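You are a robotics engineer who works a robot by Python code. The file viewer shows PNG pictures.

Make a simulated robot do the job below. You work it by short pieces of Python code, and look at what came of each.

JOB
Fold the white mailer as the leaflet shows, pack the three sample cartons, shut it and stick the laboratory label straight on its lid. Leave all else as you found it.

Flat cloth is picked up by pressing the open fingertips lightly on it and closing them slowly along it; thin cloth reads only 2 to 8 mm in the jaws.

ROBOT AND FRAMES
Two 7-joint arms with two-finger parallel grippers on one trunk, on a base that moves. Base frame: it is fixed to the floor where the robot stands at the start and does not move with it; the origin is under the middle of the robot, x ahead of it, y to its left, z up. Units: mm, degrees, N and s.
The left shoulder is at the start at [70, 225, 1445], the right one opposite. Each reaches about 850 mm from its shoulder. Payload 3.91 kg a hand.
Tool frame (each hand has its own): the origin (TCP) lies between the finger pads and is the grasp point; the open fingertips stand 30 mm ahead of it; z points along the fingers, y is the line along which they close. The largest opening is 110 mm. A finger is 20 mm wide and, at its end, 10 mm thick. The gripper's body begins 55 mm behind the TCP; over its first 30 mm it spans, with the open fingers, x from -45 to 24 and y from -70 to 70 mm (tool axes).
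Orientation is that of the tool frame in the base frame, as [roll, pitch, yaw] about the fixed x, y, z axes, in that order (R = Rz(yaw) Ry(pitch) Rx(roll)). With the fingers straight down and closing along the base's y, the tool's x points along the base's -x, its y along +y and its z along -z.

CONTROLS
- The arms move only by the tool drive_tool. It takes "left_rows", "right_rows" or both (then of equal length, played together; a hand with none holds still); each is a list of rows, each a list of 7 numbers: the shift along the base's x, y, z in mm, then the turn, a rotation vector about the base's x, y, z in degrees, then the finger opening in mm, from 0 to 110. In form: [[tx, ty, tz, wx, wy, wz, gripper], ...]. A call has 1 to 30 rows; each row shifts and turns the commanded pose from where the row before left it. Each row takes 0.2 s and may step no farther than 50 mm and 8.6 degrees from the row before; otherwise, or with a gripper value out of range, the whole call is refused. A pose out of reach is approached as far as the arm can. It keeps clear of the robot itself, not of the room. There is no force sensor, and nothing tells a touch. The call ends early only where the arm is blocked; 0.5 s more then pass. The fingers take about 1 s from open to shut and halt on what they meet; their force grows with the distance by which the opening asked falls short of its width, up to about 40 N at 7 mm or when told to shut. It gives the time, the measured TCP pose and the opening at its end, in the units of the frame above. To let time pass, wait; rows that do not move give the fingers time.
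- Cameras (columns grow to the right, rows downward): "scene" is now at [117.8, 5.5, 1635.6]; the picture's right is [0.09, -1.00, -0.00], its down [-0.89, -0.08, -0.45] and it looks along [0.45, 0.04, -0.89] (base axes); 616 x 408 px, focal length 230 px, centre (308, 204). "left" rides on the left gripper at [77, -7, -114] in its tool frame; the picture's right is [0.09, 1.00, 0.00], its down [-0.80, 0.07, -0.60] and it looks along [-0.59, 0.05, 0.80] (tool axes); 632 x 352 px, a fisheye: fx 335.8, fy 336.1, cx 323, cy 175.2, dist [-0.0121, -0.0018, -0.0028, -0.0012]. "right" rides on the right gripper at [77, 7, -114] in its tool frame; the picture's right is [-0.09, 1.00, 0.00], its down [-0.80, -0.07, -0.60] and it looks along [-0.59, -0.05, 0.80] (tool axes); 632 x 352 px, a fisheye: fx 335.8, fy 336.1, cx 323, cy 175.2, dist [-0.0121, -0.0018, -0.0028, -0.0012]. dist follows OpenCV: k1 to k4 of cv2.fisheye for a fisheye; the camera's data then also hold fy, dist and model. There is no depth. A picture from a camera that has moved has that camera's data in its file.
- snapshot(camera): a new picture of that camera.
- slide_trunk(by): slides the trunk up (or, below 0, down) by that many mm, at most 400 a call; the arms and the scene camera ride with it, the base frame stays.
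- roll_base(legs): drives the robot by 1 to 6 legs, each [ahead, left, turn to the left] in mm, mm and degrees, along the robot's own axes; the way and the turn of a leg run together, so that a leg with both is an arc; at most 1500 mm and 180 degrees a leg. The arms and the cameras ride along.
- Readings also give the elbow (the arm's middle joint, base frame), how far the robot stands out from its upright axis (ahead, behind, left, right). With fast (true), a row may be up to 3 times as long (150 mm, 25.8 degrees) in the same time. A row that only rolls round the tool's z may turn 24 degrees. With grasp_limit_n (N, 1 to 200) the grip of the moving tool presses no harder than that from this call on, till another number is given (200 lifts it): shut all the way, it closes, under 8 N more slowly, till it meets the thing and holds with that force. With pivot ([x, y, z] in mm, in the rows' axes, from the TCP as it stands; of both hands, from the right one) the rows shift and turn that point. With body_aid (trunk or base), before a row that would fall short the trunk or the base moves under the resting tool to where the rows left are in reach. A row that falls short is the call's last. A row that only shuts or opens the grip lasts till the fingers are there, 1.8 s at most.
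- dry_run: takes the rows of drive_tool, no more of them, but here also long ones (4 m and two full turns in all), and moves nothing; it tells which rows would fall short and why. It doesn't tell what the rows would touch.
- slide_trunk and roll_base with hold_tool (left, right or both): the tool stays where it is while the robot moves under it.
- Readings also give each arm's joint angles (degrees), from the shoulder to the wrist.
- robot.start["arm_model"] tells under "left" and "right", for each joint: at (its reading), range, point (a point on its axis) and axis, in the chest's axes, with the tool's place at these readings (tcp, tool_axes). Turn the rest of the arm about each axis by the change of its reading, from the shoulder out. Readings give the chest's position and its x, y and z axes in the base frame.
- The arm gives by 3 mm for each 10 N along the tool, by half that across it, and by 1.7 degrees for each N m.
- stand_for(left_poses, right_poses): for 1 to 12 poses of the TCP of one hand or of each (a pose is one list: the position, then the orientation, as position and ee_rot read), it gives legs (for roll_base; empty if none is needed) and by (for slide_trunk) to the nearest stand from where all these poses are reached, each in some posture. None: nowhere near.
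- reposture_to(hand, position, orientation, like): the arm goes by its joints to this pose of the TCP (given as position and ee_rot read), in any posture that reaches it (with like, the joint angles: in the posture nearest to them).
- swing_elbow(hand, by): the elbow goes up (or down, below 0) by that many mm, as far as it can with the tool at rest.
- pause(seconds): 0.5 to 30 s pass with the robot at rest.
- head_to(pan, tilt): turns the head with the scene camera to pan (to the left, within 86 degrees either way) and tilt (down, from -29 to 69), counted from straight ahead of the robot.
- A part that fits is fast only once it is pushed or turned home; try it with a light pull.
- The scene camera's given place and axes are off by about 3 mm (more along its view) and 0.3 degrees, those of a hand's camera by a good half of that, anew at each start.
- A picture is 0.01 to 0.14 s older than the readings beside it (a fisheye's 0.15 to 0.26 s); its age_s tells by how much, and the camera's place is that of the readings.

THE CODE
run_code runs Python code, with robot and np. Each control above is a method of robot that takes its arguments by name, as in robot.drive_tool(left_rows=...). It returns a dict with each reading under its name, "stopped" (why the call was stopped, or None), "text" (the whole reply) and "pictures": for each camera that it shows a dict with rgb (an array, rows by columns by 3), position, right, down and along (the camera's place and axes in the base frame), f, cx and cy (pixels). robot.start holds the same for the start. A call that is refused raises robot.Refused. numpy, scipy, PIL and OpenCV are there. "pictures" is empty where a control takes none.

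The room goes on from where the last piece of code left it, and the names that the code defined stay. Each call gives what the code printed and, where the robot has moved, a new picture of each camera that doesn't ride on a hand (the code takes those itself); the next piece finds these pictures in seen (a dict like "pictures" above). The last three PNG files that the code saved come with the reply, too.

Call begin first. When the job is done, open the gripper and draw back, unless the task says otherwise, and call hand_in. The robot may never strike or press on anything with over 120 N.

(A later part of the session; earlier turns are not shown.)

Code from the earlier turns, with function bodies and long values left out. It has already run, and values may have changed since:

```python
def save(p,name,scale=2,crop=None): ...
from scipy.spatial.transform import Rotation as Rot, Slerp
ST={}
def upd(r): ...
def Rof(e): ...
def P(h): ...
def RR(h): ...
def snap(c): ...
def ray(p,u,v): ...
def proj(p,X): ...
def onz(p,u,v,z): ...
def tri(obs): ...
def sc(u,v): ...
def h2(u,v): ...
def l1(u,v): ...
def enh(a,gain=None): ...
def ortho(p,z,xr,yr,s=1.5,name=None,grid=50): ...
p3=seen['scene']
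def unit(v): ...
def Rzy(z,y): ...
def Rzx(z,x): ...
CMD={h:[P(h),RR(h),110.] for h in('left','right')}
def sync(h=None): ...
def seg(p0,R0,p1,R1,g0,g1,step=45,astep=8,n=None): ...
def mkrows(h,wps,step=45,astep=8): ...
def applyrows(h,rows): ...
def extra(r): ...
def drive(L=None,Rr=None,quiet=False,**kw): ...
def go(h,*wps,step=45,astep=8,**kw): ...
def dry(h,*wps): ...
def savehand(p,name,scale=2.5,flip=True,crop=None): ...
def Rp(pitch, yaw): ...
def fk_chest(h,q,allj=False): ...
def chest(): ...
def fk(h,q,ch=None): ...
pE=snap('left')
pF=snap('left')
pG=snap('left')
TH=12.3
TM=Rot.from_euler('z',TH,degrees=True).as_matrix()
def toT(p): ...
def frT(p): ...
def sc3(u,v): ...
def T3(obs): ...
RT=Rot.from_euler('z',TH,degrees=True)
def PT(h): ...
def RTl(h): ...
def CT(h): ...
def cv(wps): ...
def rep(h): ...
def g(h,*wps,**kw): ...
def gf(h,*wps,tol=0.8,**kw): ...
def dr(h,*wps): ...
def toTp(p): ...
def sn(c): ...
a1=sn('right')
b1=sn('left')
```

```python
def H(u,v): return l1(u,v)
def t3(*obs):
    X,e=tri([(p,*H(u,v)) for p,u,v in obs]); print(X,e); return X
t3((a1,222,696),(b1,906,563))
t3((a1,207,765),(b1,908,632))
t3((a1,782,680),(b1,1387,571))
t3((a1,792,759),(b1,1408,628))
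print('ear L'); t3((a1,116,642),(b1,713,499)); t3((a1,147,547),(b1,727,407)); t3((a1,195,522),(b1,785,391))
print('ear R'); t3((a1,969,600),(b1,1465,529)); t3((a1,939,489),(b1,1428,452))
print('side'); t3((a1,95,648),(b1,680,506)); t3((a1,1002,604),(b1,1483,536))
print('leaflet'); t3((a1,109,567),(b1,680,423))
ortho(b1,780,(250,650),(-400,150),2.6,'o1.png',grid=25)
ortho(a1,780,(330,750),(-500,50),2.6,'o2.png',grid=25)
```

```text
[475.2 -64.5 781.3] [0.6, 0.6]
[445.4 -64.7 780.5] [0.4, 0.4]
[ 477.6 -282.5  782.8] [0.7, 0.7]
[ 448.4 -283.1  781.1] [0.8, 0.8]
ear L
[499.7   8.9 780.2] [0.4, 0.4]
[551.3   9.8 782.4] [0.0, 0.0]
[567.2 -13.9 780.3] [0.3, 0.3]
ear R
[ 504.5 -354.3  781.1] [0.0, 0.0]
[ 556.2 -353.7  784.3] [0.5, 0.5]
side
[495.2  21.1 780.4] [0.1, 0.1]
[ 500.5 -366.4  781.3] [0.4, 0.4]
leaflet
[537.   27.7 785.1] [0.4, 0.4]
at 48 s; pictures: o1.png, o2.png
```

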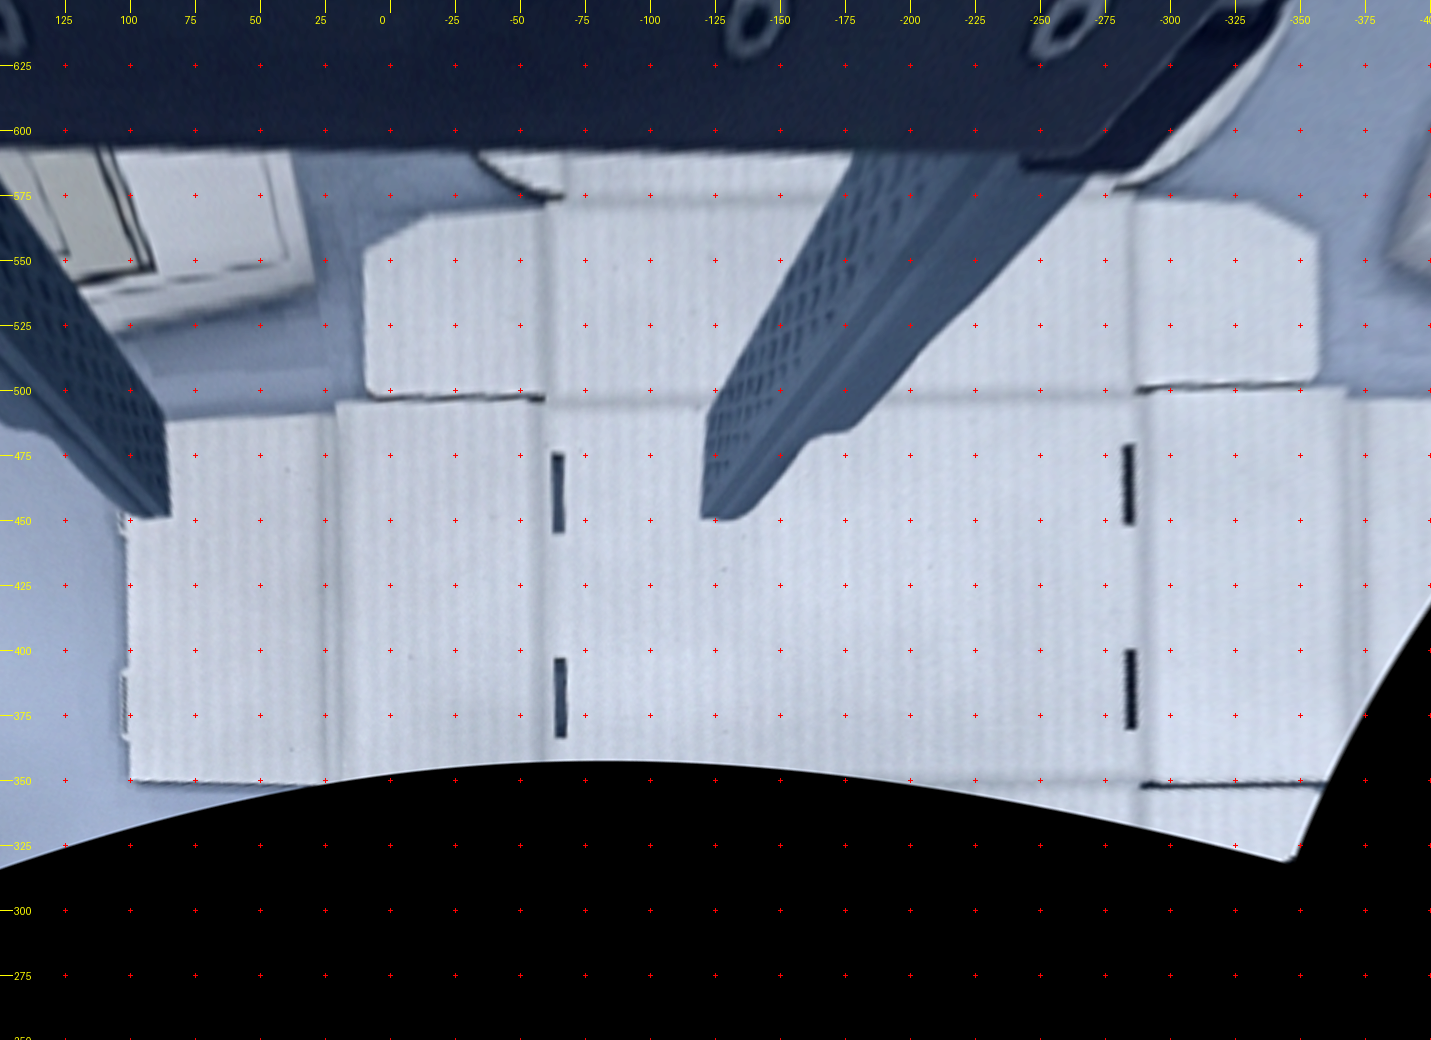

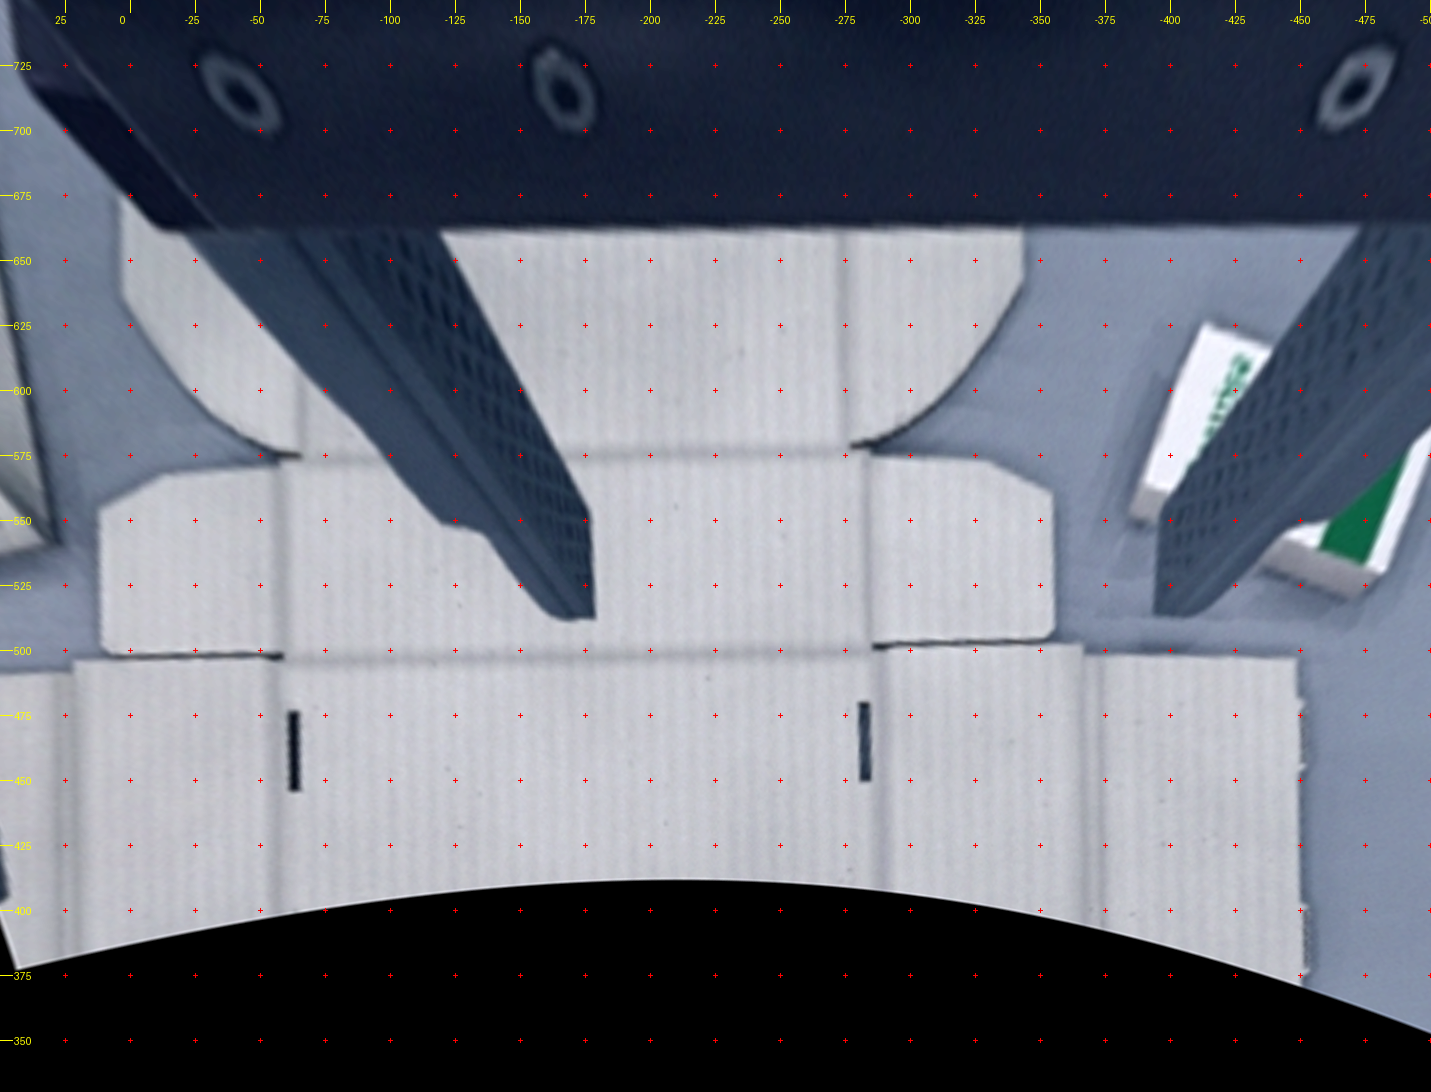

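```python
r=upd(robot.swing_elbow(hand='right',by=15)); print(extra(r)); sync('right'); rep('right')
gf('right',([430,-200,940],Rp(10,0)))
gf('left',([400,80,960],Rp(10,0)))
r=upd(robot.roll_base(legs=[[-50,-140,0]])); print(extra(r),ST['robot x, y, heading'],toT(ST['robot x, y, heading'][:2]+[0]),ST['stands out']); sync(); rep('left'); rep('right')
r=upd(robot.head_to(pan=-5,tilt=55))
```

```text
[]
right T [ 435.4 -278.4  935.1] err [0. 0. 0.] aerr [0. 0. 0.] g 109.9 q [ -5.  18.  10.  92. -69. -69.  62.] elbT [  87. -288. 1158.]
right T [ 427.5 -197.9  939. ] err [-2.5  2.1 -1. ] aerr [-0.3 -0.2 -0.5] g 109.9 q [ -7.  16.  -2. 100. -58. -73.  64.] elbT [  71. -277. 1157.]
left T [398.2  79.9 959.7] err [-1.8 -0.1 -0.3] aerr [-0.3 -0.   0.3] g 109.7 q [ -4.  12. -34. 103. -22. -85.  58.] elbT [  88.  306. 1149.]
[] [-12.4, -107.5, 12.3] [ -35.  -102.4    0. ] [443.0, 265.0, 343.0, 368.0]
left T [347.8 -56.1 959. ] err [0. 0. 0.] aerr [0. 0. 0.] g 109.7 q [ -3.  12. -34. 103. -22. -85.  58.] elbT [  38.  172. 1148.]
right T [ 377.8 -334.8  939.5] err [0. 0. 0.] aerr [0. 0. 0.] g 109.9 q [ -7.  16.  -1.  99. -58. -73.  64.] elbT [  21. -413. 1158.]
at 58 s; pictures: scene
```

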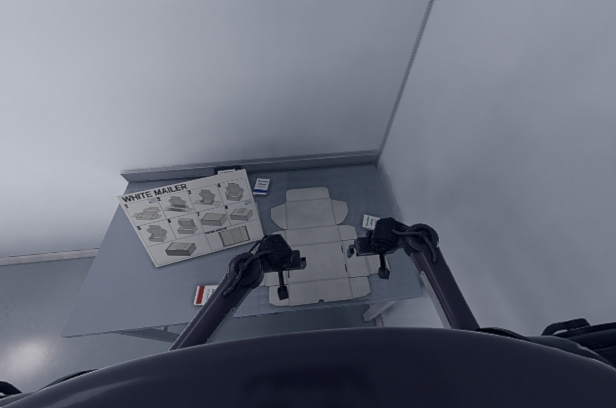

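```python
def raw(h,rows,**kw):
    r=upd(robot.drive_tool(**{h+'_rows':[[float(x) for x in row] for row in rows]},**kw)); 
    e=extra(r)
    if e: print(e)
    return r
p0=P('right')
for rows in [[[0,0,0,0,0,0,110]],[[0,0,0,0,0,0,110]],[[2,0,0,0,0,0,110]],[[0,0,0,0,0,0,110]],[[-2,0,0,0,0,0,110]],[[0,0,-1,0,0,0,110]],[[0,0,-1,0,0,0,110]],[[0,0,2,0,0,0,110]],[[30,0,0,0,0,0,110]],[[0,0,0,0,0,0,110]],[[-30,0,0,0,0,0,110]]]:
    r=raw('right',rows); print(rows[0][:3],P('right')-p0,ST['time_s'],ST['right_joint angles'],ST['chest position'])
sync()
```

```text
[0, 0, 0] [ 0.1 -0.1  2. ] 59.3 [-7.4, 15.7, -0.8, 99.6, -59.1, -72.9, 64.0] [-4.2, -109.0, 1445.4]
[0, 0, 0] [ 0.  -0.2  1.9] 59.7 [-7.4, 15.7, -0.8, 99.6, -59.1, -72.9, 64.0] [-4.2, -109.0, 1445.4]
[2, 0, 0] [ 2.8 -0.1  0.8] 60.8 [-7.1, 15.8, -0.8, 99.1, -58.9, -72.8, 63.9] [-4.2, -109.0, 1445.4]
[0, 0, 0] [ 2.7 -0.1  0.8] 61.1 [-7.1, 15.8, -0.8, 99.1, -59.0, -72.8, 63.9] [-4.2, -109.0, 1445.4]
[-2, 0, 0] [-0.6  0.6  1.2] 61.6 [-7.6, 16.1, -1.3, 99.6, -58.4, -72.7, 64.0] [-4.3, -109.1, 1445.4]
[0, 0, -1] [-0.4 -0.9 -0.8] 62.0 [-7.5, 16.2, -1.4, 99.4, -58.2, -72.5, 63.9] [-4.1, -109.0, 1445.4]
[0, 0, -1] [ 1.2  0.4 -1.3] 62.6 [-7.5, 16.5, -1.7, 99.2, -57.8, -72.2, 63.8] [-4.2, -109.0, 1445.4]
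[0, 0, 2] [-1.7 -1.2  0.6] 63.3 [-7.8, 16.1, -1.1, 99.8, -58.5, -72.6, 63.9] [-4.4, -109.0, 1445.4]
[30, 0, 0] [30.7 -0.5  0.8] 63.9 [-2.4, 15.1, -0.5, 94.2, -59.1, -73.0, 62.2] [-3.1, -108.3, 1444.5]
[0, 0, 0] [30.3 -0.7  0.9] 64.5 [-2.3, 15.3, -0.7, 94.1, -58.8, -72.8, 62.2] [-5.1, -109.0, 1444.8]
[-30, 0, 0] [ 1.2 -1.3  0.6] 65.2 [-7.4, 15.8, -0.8, 99.4, -58.4, -72.8, 63.4] [-4.5, -108.9, 1445.6]
at 65 s; pictures: scene
```

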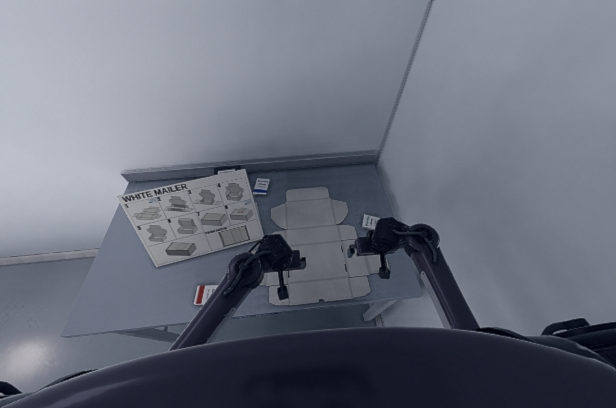

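```python
qs=[[-7.4, 15.7, -0.8, 99.6, -59.1, -72.9, 64.0],[-7.1, 15.8, -0.8, 99.1, -58.9, -72.8, 63.9],[-7.6, 16.1, -1.3, 99.6, -58.4, -72.7, 64.0],[-7.5, 16.2, -1.4, 99.4, -58.2, -72.5, 63.9],[-7.5, 16.5, -1.7, 99.2, -57.8, -72.2, 63.8],[-7.8, 16.1, -1.1, 99.8, -58.5, -72.6, 63.9],[-2.4, 15.1, -0.5, 94.2, -59.1, -73.0, 62.2],[-2.3, 15.3, -0.7, 94.1, -58.8, -72.8, 62.2],[-7.4, 15.8, -0.8, 99.4, -58.4, -72.8, 63.4]]
for q in qs: print(fk('right',q)[0]-fk('right',qs[0])[0])
def gf(h,*wps,**kw):
    return g(h,*wps,**kw)
g('right',([400,-290,900],Rp(0,0),0))
g('left',([370,-110,900],Rp(25,-50),110))
b2=sn('left'); savehand(b2,'l.png')
```

```text
[0. 0. 0.]
[ 1.9 -1.2 -1.1]
[-1.2 -0.2 -1.6]
[-0.5 -0.2 -2.3]
[-0.5 -0.5 -3.7]
[-1.8 -0.9 -1.3]
[27.6 -0.9 -1.5]
[28.7 -1.  -1.6]
[ 1.2 -1.4 -0.9]
right T [ 402.  -290.1  897.8] err [ 2.  -0.1 -2.2] aerr [-0.3  0.3  0. ] g 0.0 q [  4.   8.  -6.  81. -57. -80.  62.] elbT [  83. -370. 1148.]
left T [ 369.1 -109.6  901.5] err [-0.9  0.4  1.5] aerr [-0.2 -0.1  0.1] g 109.7 q [ 10.  22. -50.  90. -29. -48.  32.] elbT [ 100.  217. 1164.]
at 70 s; pictures: scene, l.png
```

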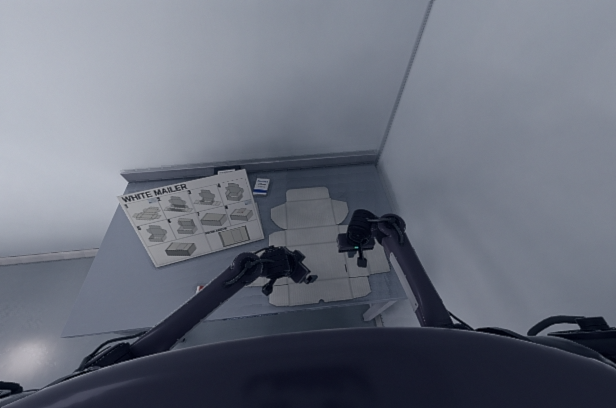

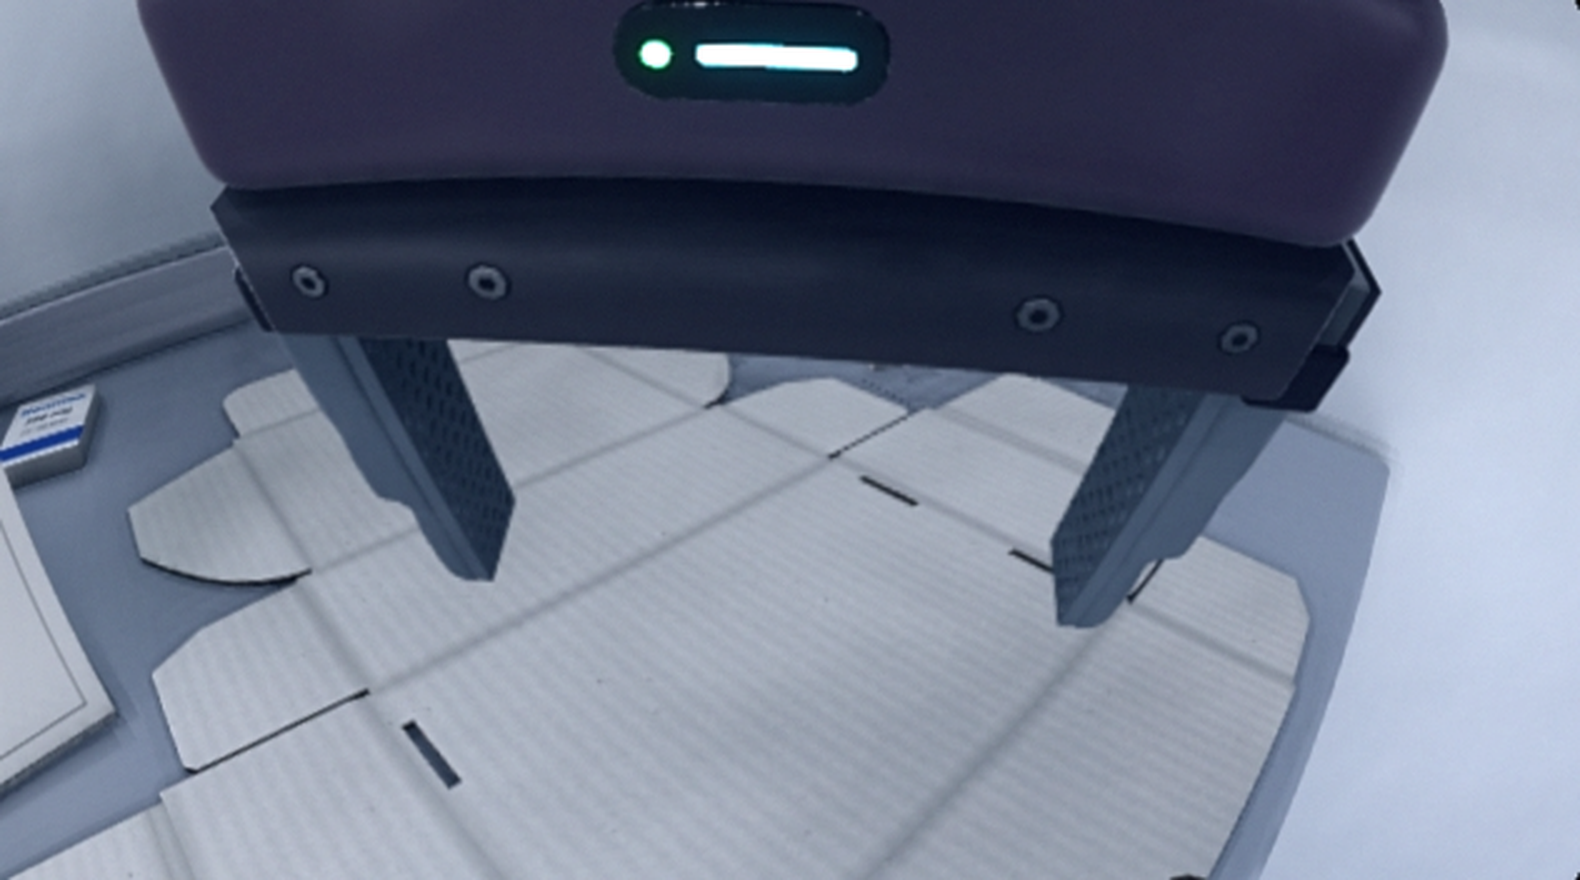

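```python
g('right',([400,-270,835],Rp(0,0),0))
g('left',([375,-130,860],Rp(45,-70),110))
b2=sn('left'); savehand(b2,'l.png')
```

```text
right T [ 397.9 -268.1  832.7] err [-2.1  1.9 -2.3] aerr [-0.3  0.3  0.1] g 0.0 q [  9.  13. -21.  69. -41. -67.  59.] elbT [ 100. -389. 1158.]
left T [ 375.4 -128.9  860.5] err [0.4 1.1 0.5] aerr [ 0.2  0.1 -0.2] g 109.7 q [ 13.  22. -54.  74. -29. -12.  13.] elbT [ 115.  219. 1173.]
at 72 s; pictures: scene, l.png
```

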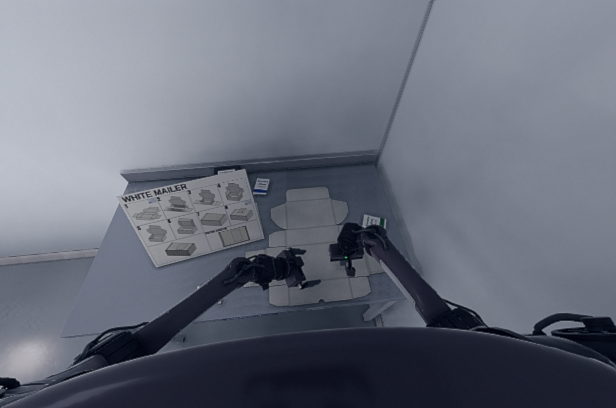

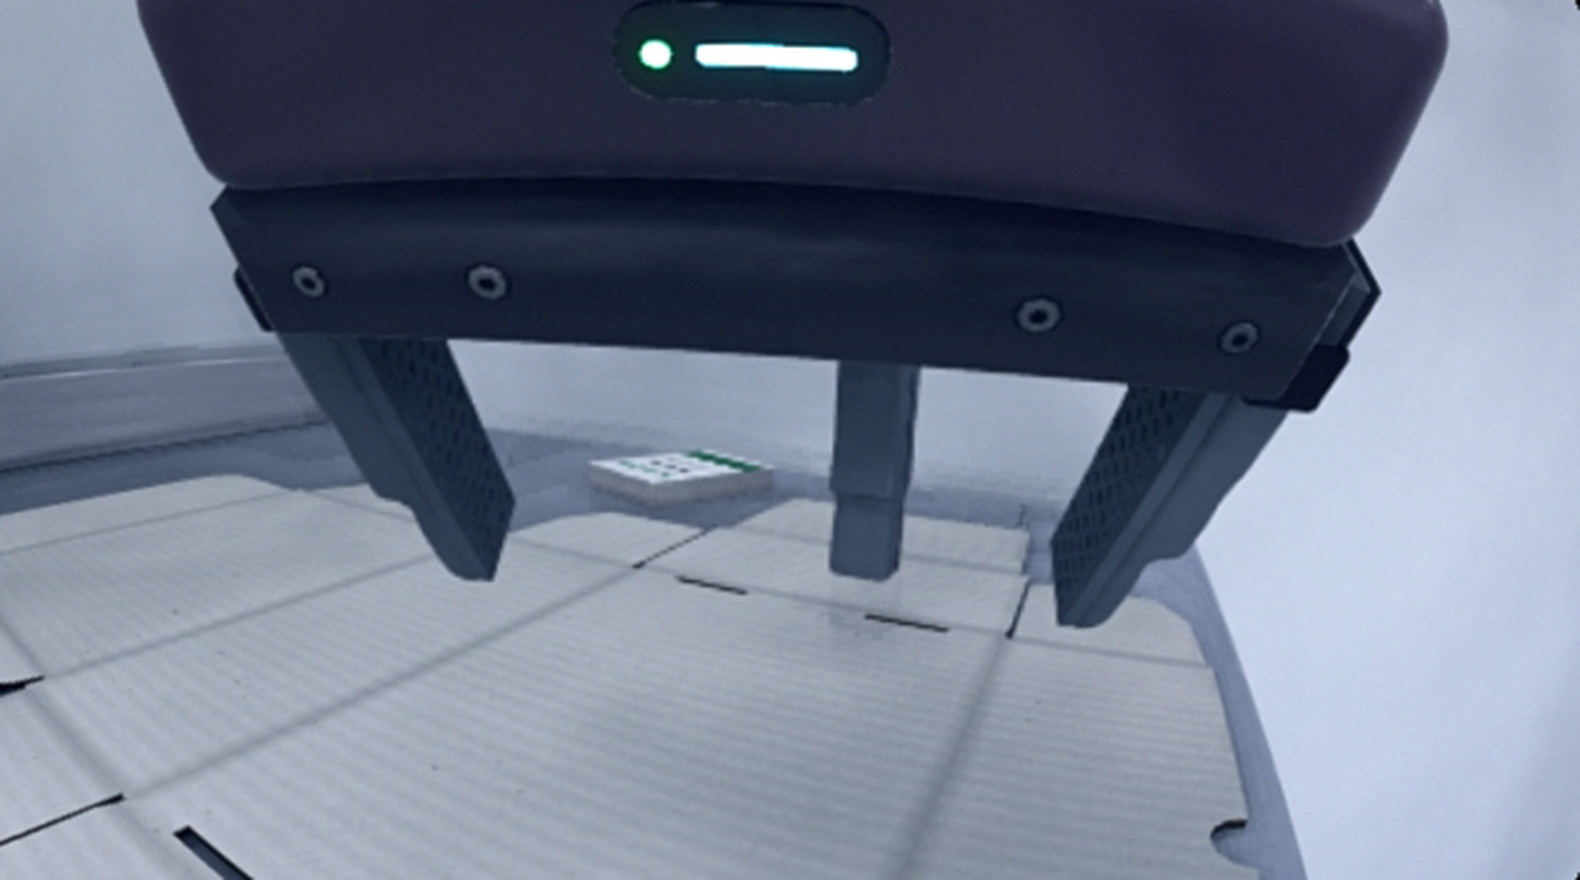

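```python
g('right',([400,-270,818],),quiet=True)
def touch(h,z0,z1,dz=1.5,cam=None):
    p=CT(h); out=[]
    for z in np.arange(z0,z1-.01,-dz):
        g(h,([p[0],p[1],z],),quiet=True)
        f=toT(fk(h,ST[h+'_joint angles'])[0])
        print(round(z,1),PT(h),'fk',f); out.append((z,PT(h)[2],f[2]))
    return np.array(out)
t=touch('right',817,805)
b2=sn('left'); savehand(b2,'l.png')
g('right',([400,-270,818],))
```

```text
817.0 [ 398.9 -269.9  815.4] fk [ 395.2 -269.6  817.8]
815.5 [ 398.2 -269.8  813.8] fk [ 395.8 -269.1  817. ]
814.0 [ 398.  -269.4  812.9] fk [ 395.2 -268.9  815.1]
812.5 [ 398.  -269.4  812.9] fk [ 394.6 -269.4  814.7]
811.0 [ 398.  -269.4  812.9] fk [ 394.9 -269.1  814.9]
809.5 [ 398.1 -269.4  812.8] fk [ 396.1 -268.6  814.4]
808.0 [ 398.4 -269.3  812.8] fk [ 395.9 -268.2  815.4]
806.5 [ 398.4 -269.2  812.8] fk [ 395.5 -268.9  815. ]
805.0 [ 398.4 -269.2  812.7] fk [ 396.2 -269.3  814.6]
right T [ 400.2 -269.8  818.8] err [0.2 0.2 0.8] aerr [-0.3  0.3  0. ] g 0.0 q [ 10.  13. -23.  65. -38. -64.  57.] elbT [ 107. -390. 1160.]
at 78 s; pictures: scene, l.png
```

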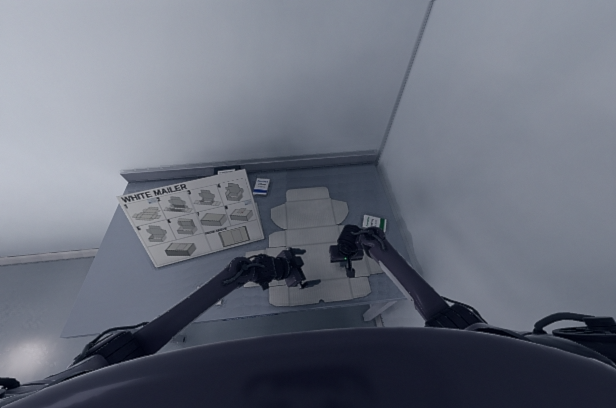

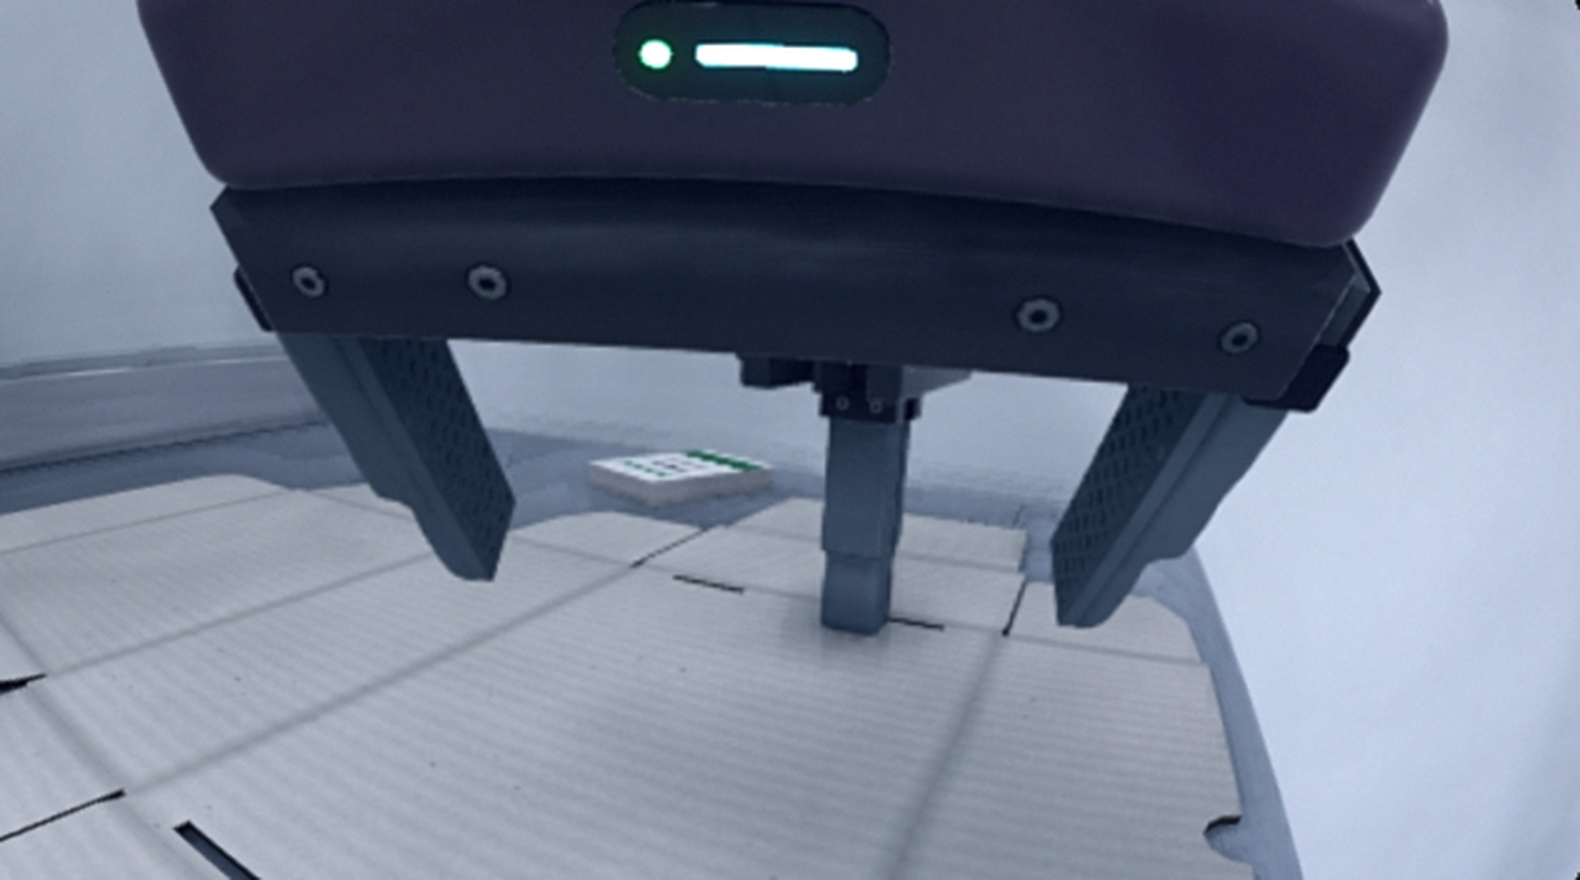

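```python
def tcp_for(tip,R,ahead=30): return np.array(tip,float)-R.apply([0,0,ahead])
dr('right',([400,-270,850],),([250,-245,850],),([250,-245,811],))
g('right',([400,-270,850],),([255,-245,850],))
Rh=Rp(25,-90)
g('left',(tcp_for([465,-150,810],Rh),Rh,30))
a2=sn('right'); b2=sn('left'); savehand(a2,'r.png'); savehand(b2,'l.png')
ortho(a2,782,(200,420),(-400,-60),4,'o.png',grid=20)
```

```text
every row is in reach
right T [ 252.8 -243.7  852.8] err [-2.2  1.3  2.8] aerr [-0.3  0.3  0. ] g 0.0 q [-14.  22. -27.  96. -37. -69.  68.] elbT [ -10. -433. 1169.]
left T [ 462.9 -136.9  836.5] err [-2.1  0.4 -0.7] aerr [ 0.1  0.3 -0.3] g 29.8 q [ 43.  -3. -64.  24. -48. -12.   1.] elbT [ 249.   87. 1234.]
at 81 s; pictures: scene, r.png, l.png, o.png
```

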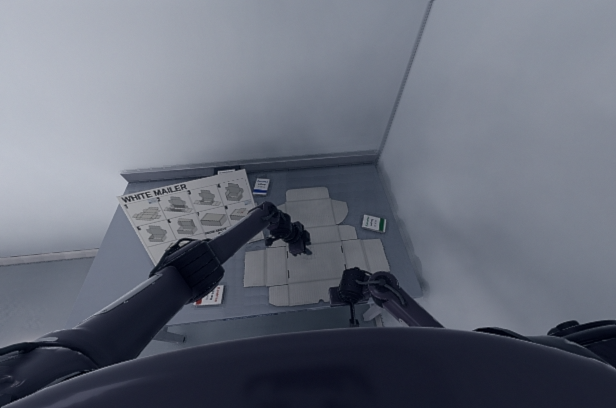

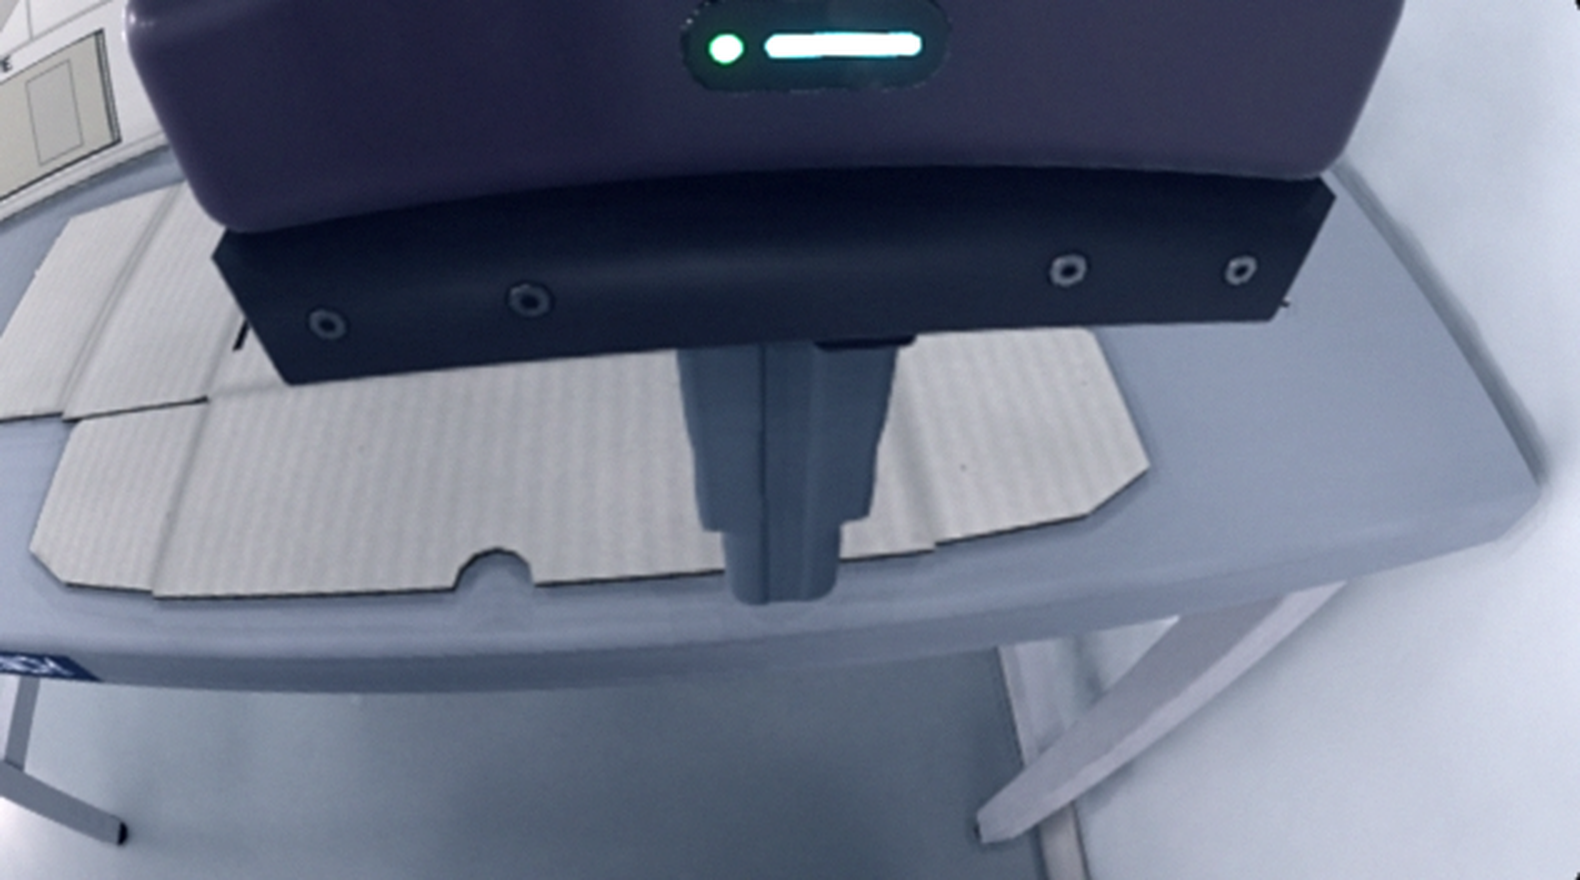

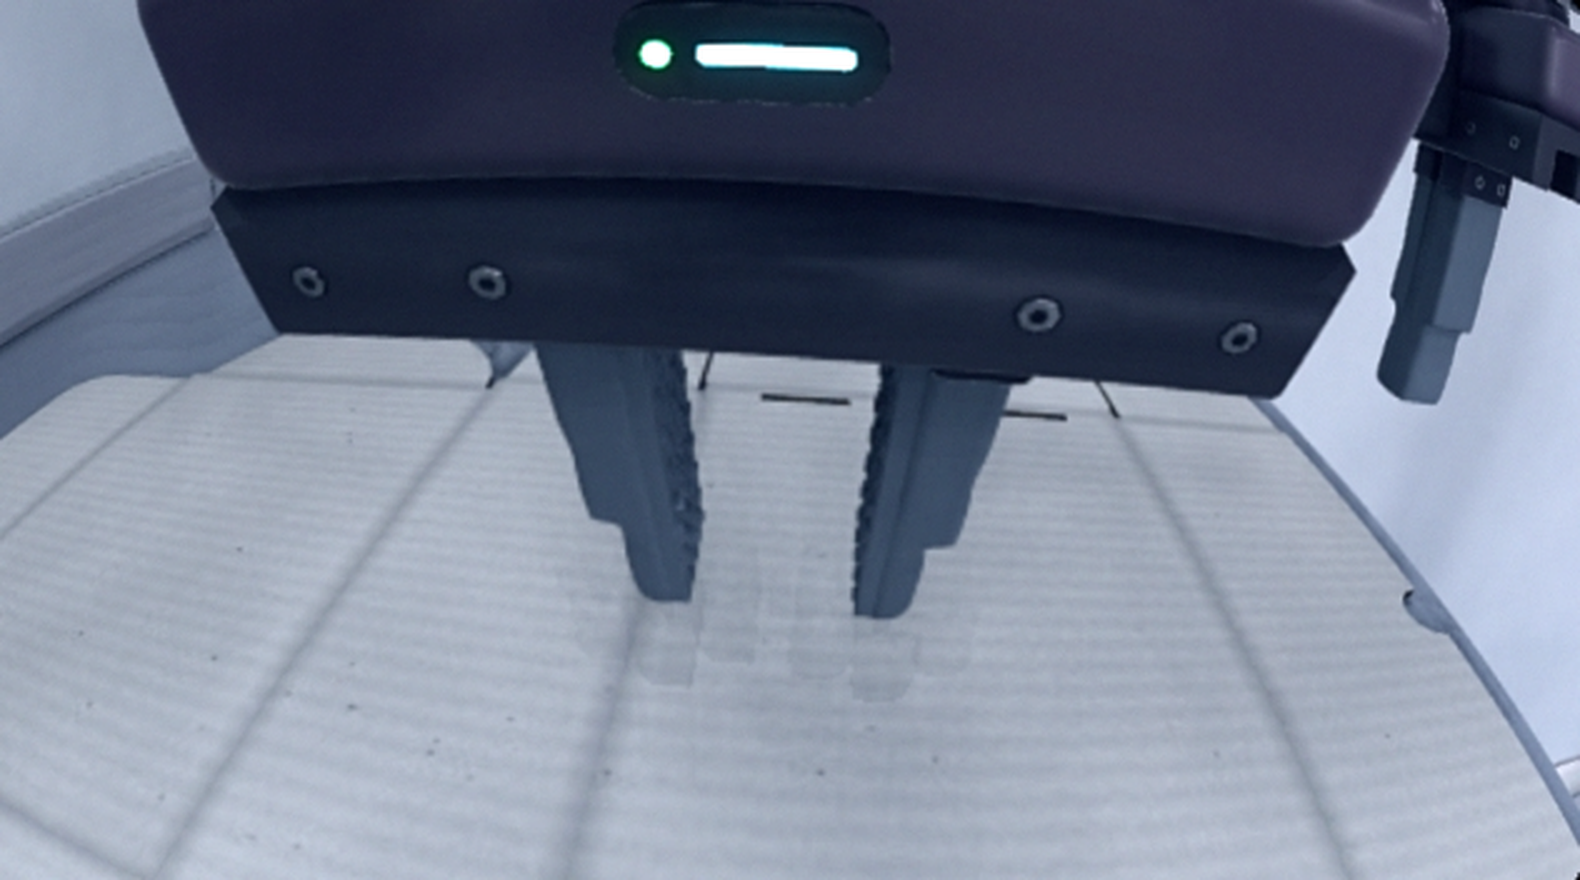

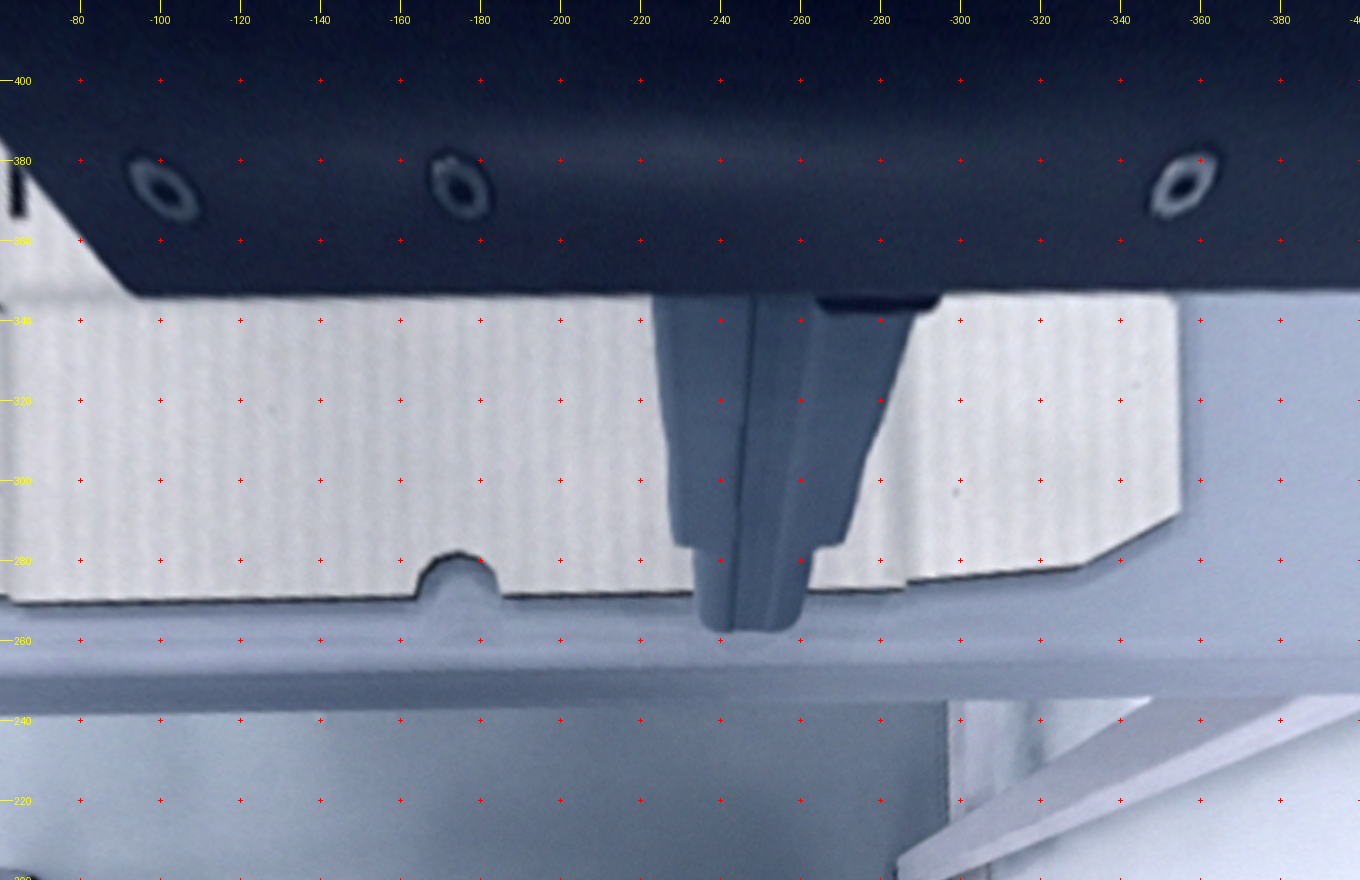

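```python
r=upd(robot.slide_trunk(by=-90,hold_tool='both')); print(extra(r)); rep('left'); rep('right')
```

```text
[]
left T [ 463.4 -137.   836.1] err [-1.6  0.4 -1.1] aerr [ 0.1  0.2 -0.3] g 29.8 q [ 42.  10. -60.  55. -60. -23.  17.] elbT [ 247.  157. 1140.]
right T [ 252.9 -245.7  853.1] err [-2.1 -0.7  3.1] aerr [-0.3  0.3  0. ] g 0.0 q [-23.   6.  -8. 112. -56. -87.  65.] elbT [ -60. -361. 1078.]
at 83 s; pictures: scene
```

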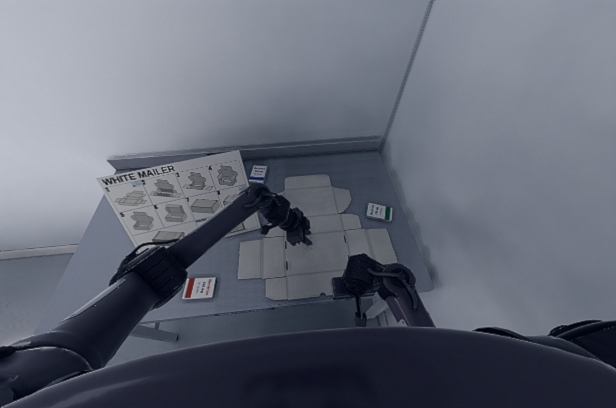

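```python
def down(h,zmin,dz=1.0,verbose=True,d=(0,0,-1)):
    "step until reading freezes; returns commanded pos at the step before the freeze"
    d=np.array(d,float); prev=PT(h); log=[]
    while (CT(h)[2]>zmin if d[2]==-1 else len(log)<zmin):
        g(h,(CT(h)+d*dz,),quiet=True)
        cur=PT(h); log.append((round(float(CT(h)@np.abs(d)),1),round(float(cur@np.abs(d)),1)))
        if np.linalg.norm(cur-prev)<0.35 and abs((cur-prev)@d)<0.2*dz:
            if verbose: print(h,'contact',log)
            return CT(h)-d*dz
        prev=cur
    print(h,'no contact',log); return None
g('left',(tcp_for([465,-150,791],Rh),),quiet=True)
cl=down('left',803)
g('right',([259,-245,818],),quiet=True)
cr=down('right',803)
rep('left');rep('right')
a2=sn('right'); savehand(a2,'r.png')
```

```text
left contact [(817.2, 819.3), (816.2, 817.0), (815.2, 816.2), (814.2, 814.3), (813.2, 814.2)]
right contact [(817.0, 816.8), (816.0, 816.8), (815.0, 816.3), (814.0, 813.3), (813.0, 813.8), (812.0, 812.6), (811.0, 811.7), (810.0, 811.7), (809.0, 810.9), (808.0, 810.3), (807.0, 810.1)]
left T [ 463.7 -136.9  814.8] err [-1.3  0.4  1.6] aerr [-0.  -0.1 -0.1] g 29.7 q [ 42.   8. -61.  50. -56. -21.  13.] elbT [ 241.  142. 1142.]
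right T [ 259.6 -243.7  810.1] err [0.6 1.3 3.1] aerr [-0.3  0.3  0. ] g 0.0 q [-18.  16. -17. 104. -49. -78.  69.] elbT [ -34. -405. 1077.]
at 94 s; pictures: scene, r.png
```

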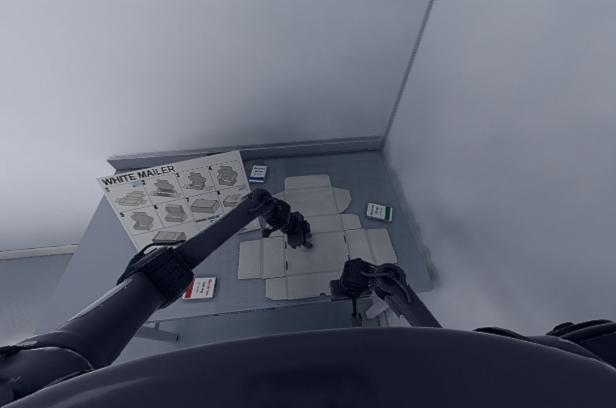

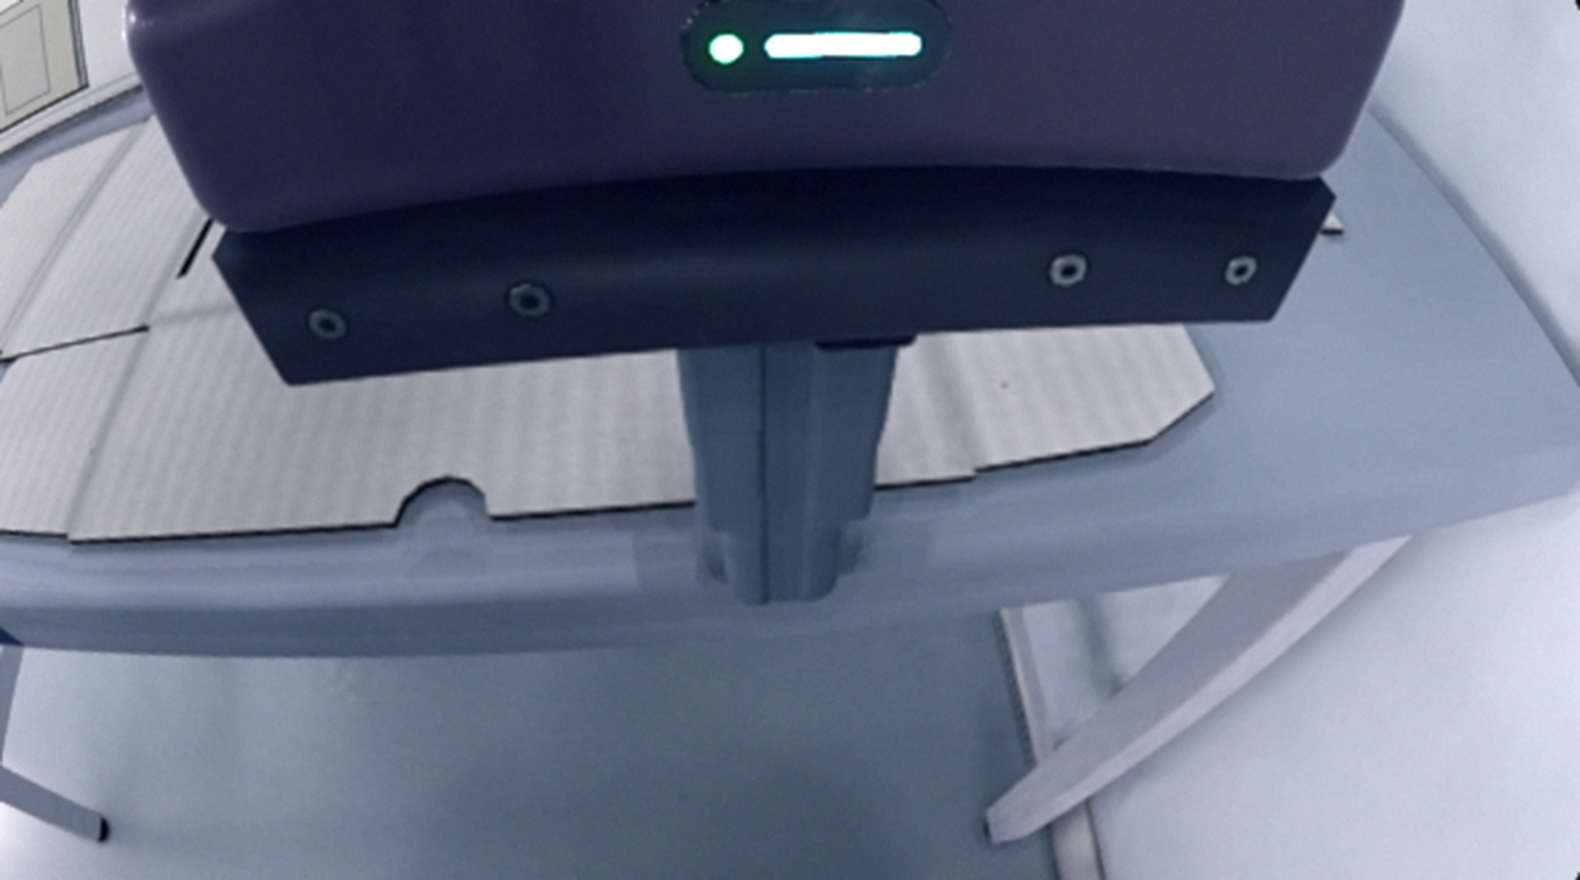

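```python
g('left',(CT('left')+[0,0,-5],))
g('right',([259,-245,809],),([263,-245,809],),([265.5,-245,809],),step=2)
uc=348.5; r0=73.0
w=[([uc-np.sqrt(r0**2-h**2)-10,-245,809+h],) for h in (2,5,9,14,20)]
g('right',*w,step=4)
a2=sn('right'); savehand(a2,'r.png');b2=sn('left'); savehand(b2,'l.png')
```

```text
left T [ 463.6 -136.7  814.6] err [-1.4  0.6  6.4] aerr [-0.1  0.  -0.1] g 29.7 q [ 42.   8. -61.  49. -56. -21.  13.] elbT [ 246.  145. 1140.]
right T [ 262.3 -244.6  811.8] err [-3.2  0.4  2.8] aerr [-0.3  0.3  0.1] g 0.0 q [-18.  15. -16. 104. -49. -79.  69.] elbT [ -31. -403. 1076.]
right T [ 265.5 -245.2  830.3] err [-2.8 -0.2  1.3] aerr [-0.3  0.3  0. ] g 0.0 q [-19.  10. -11. 106. -53. -83.  67.] elbT [ -41. -378. 1071.]
at 98 s; pictures: scene, r.png, l.png
```

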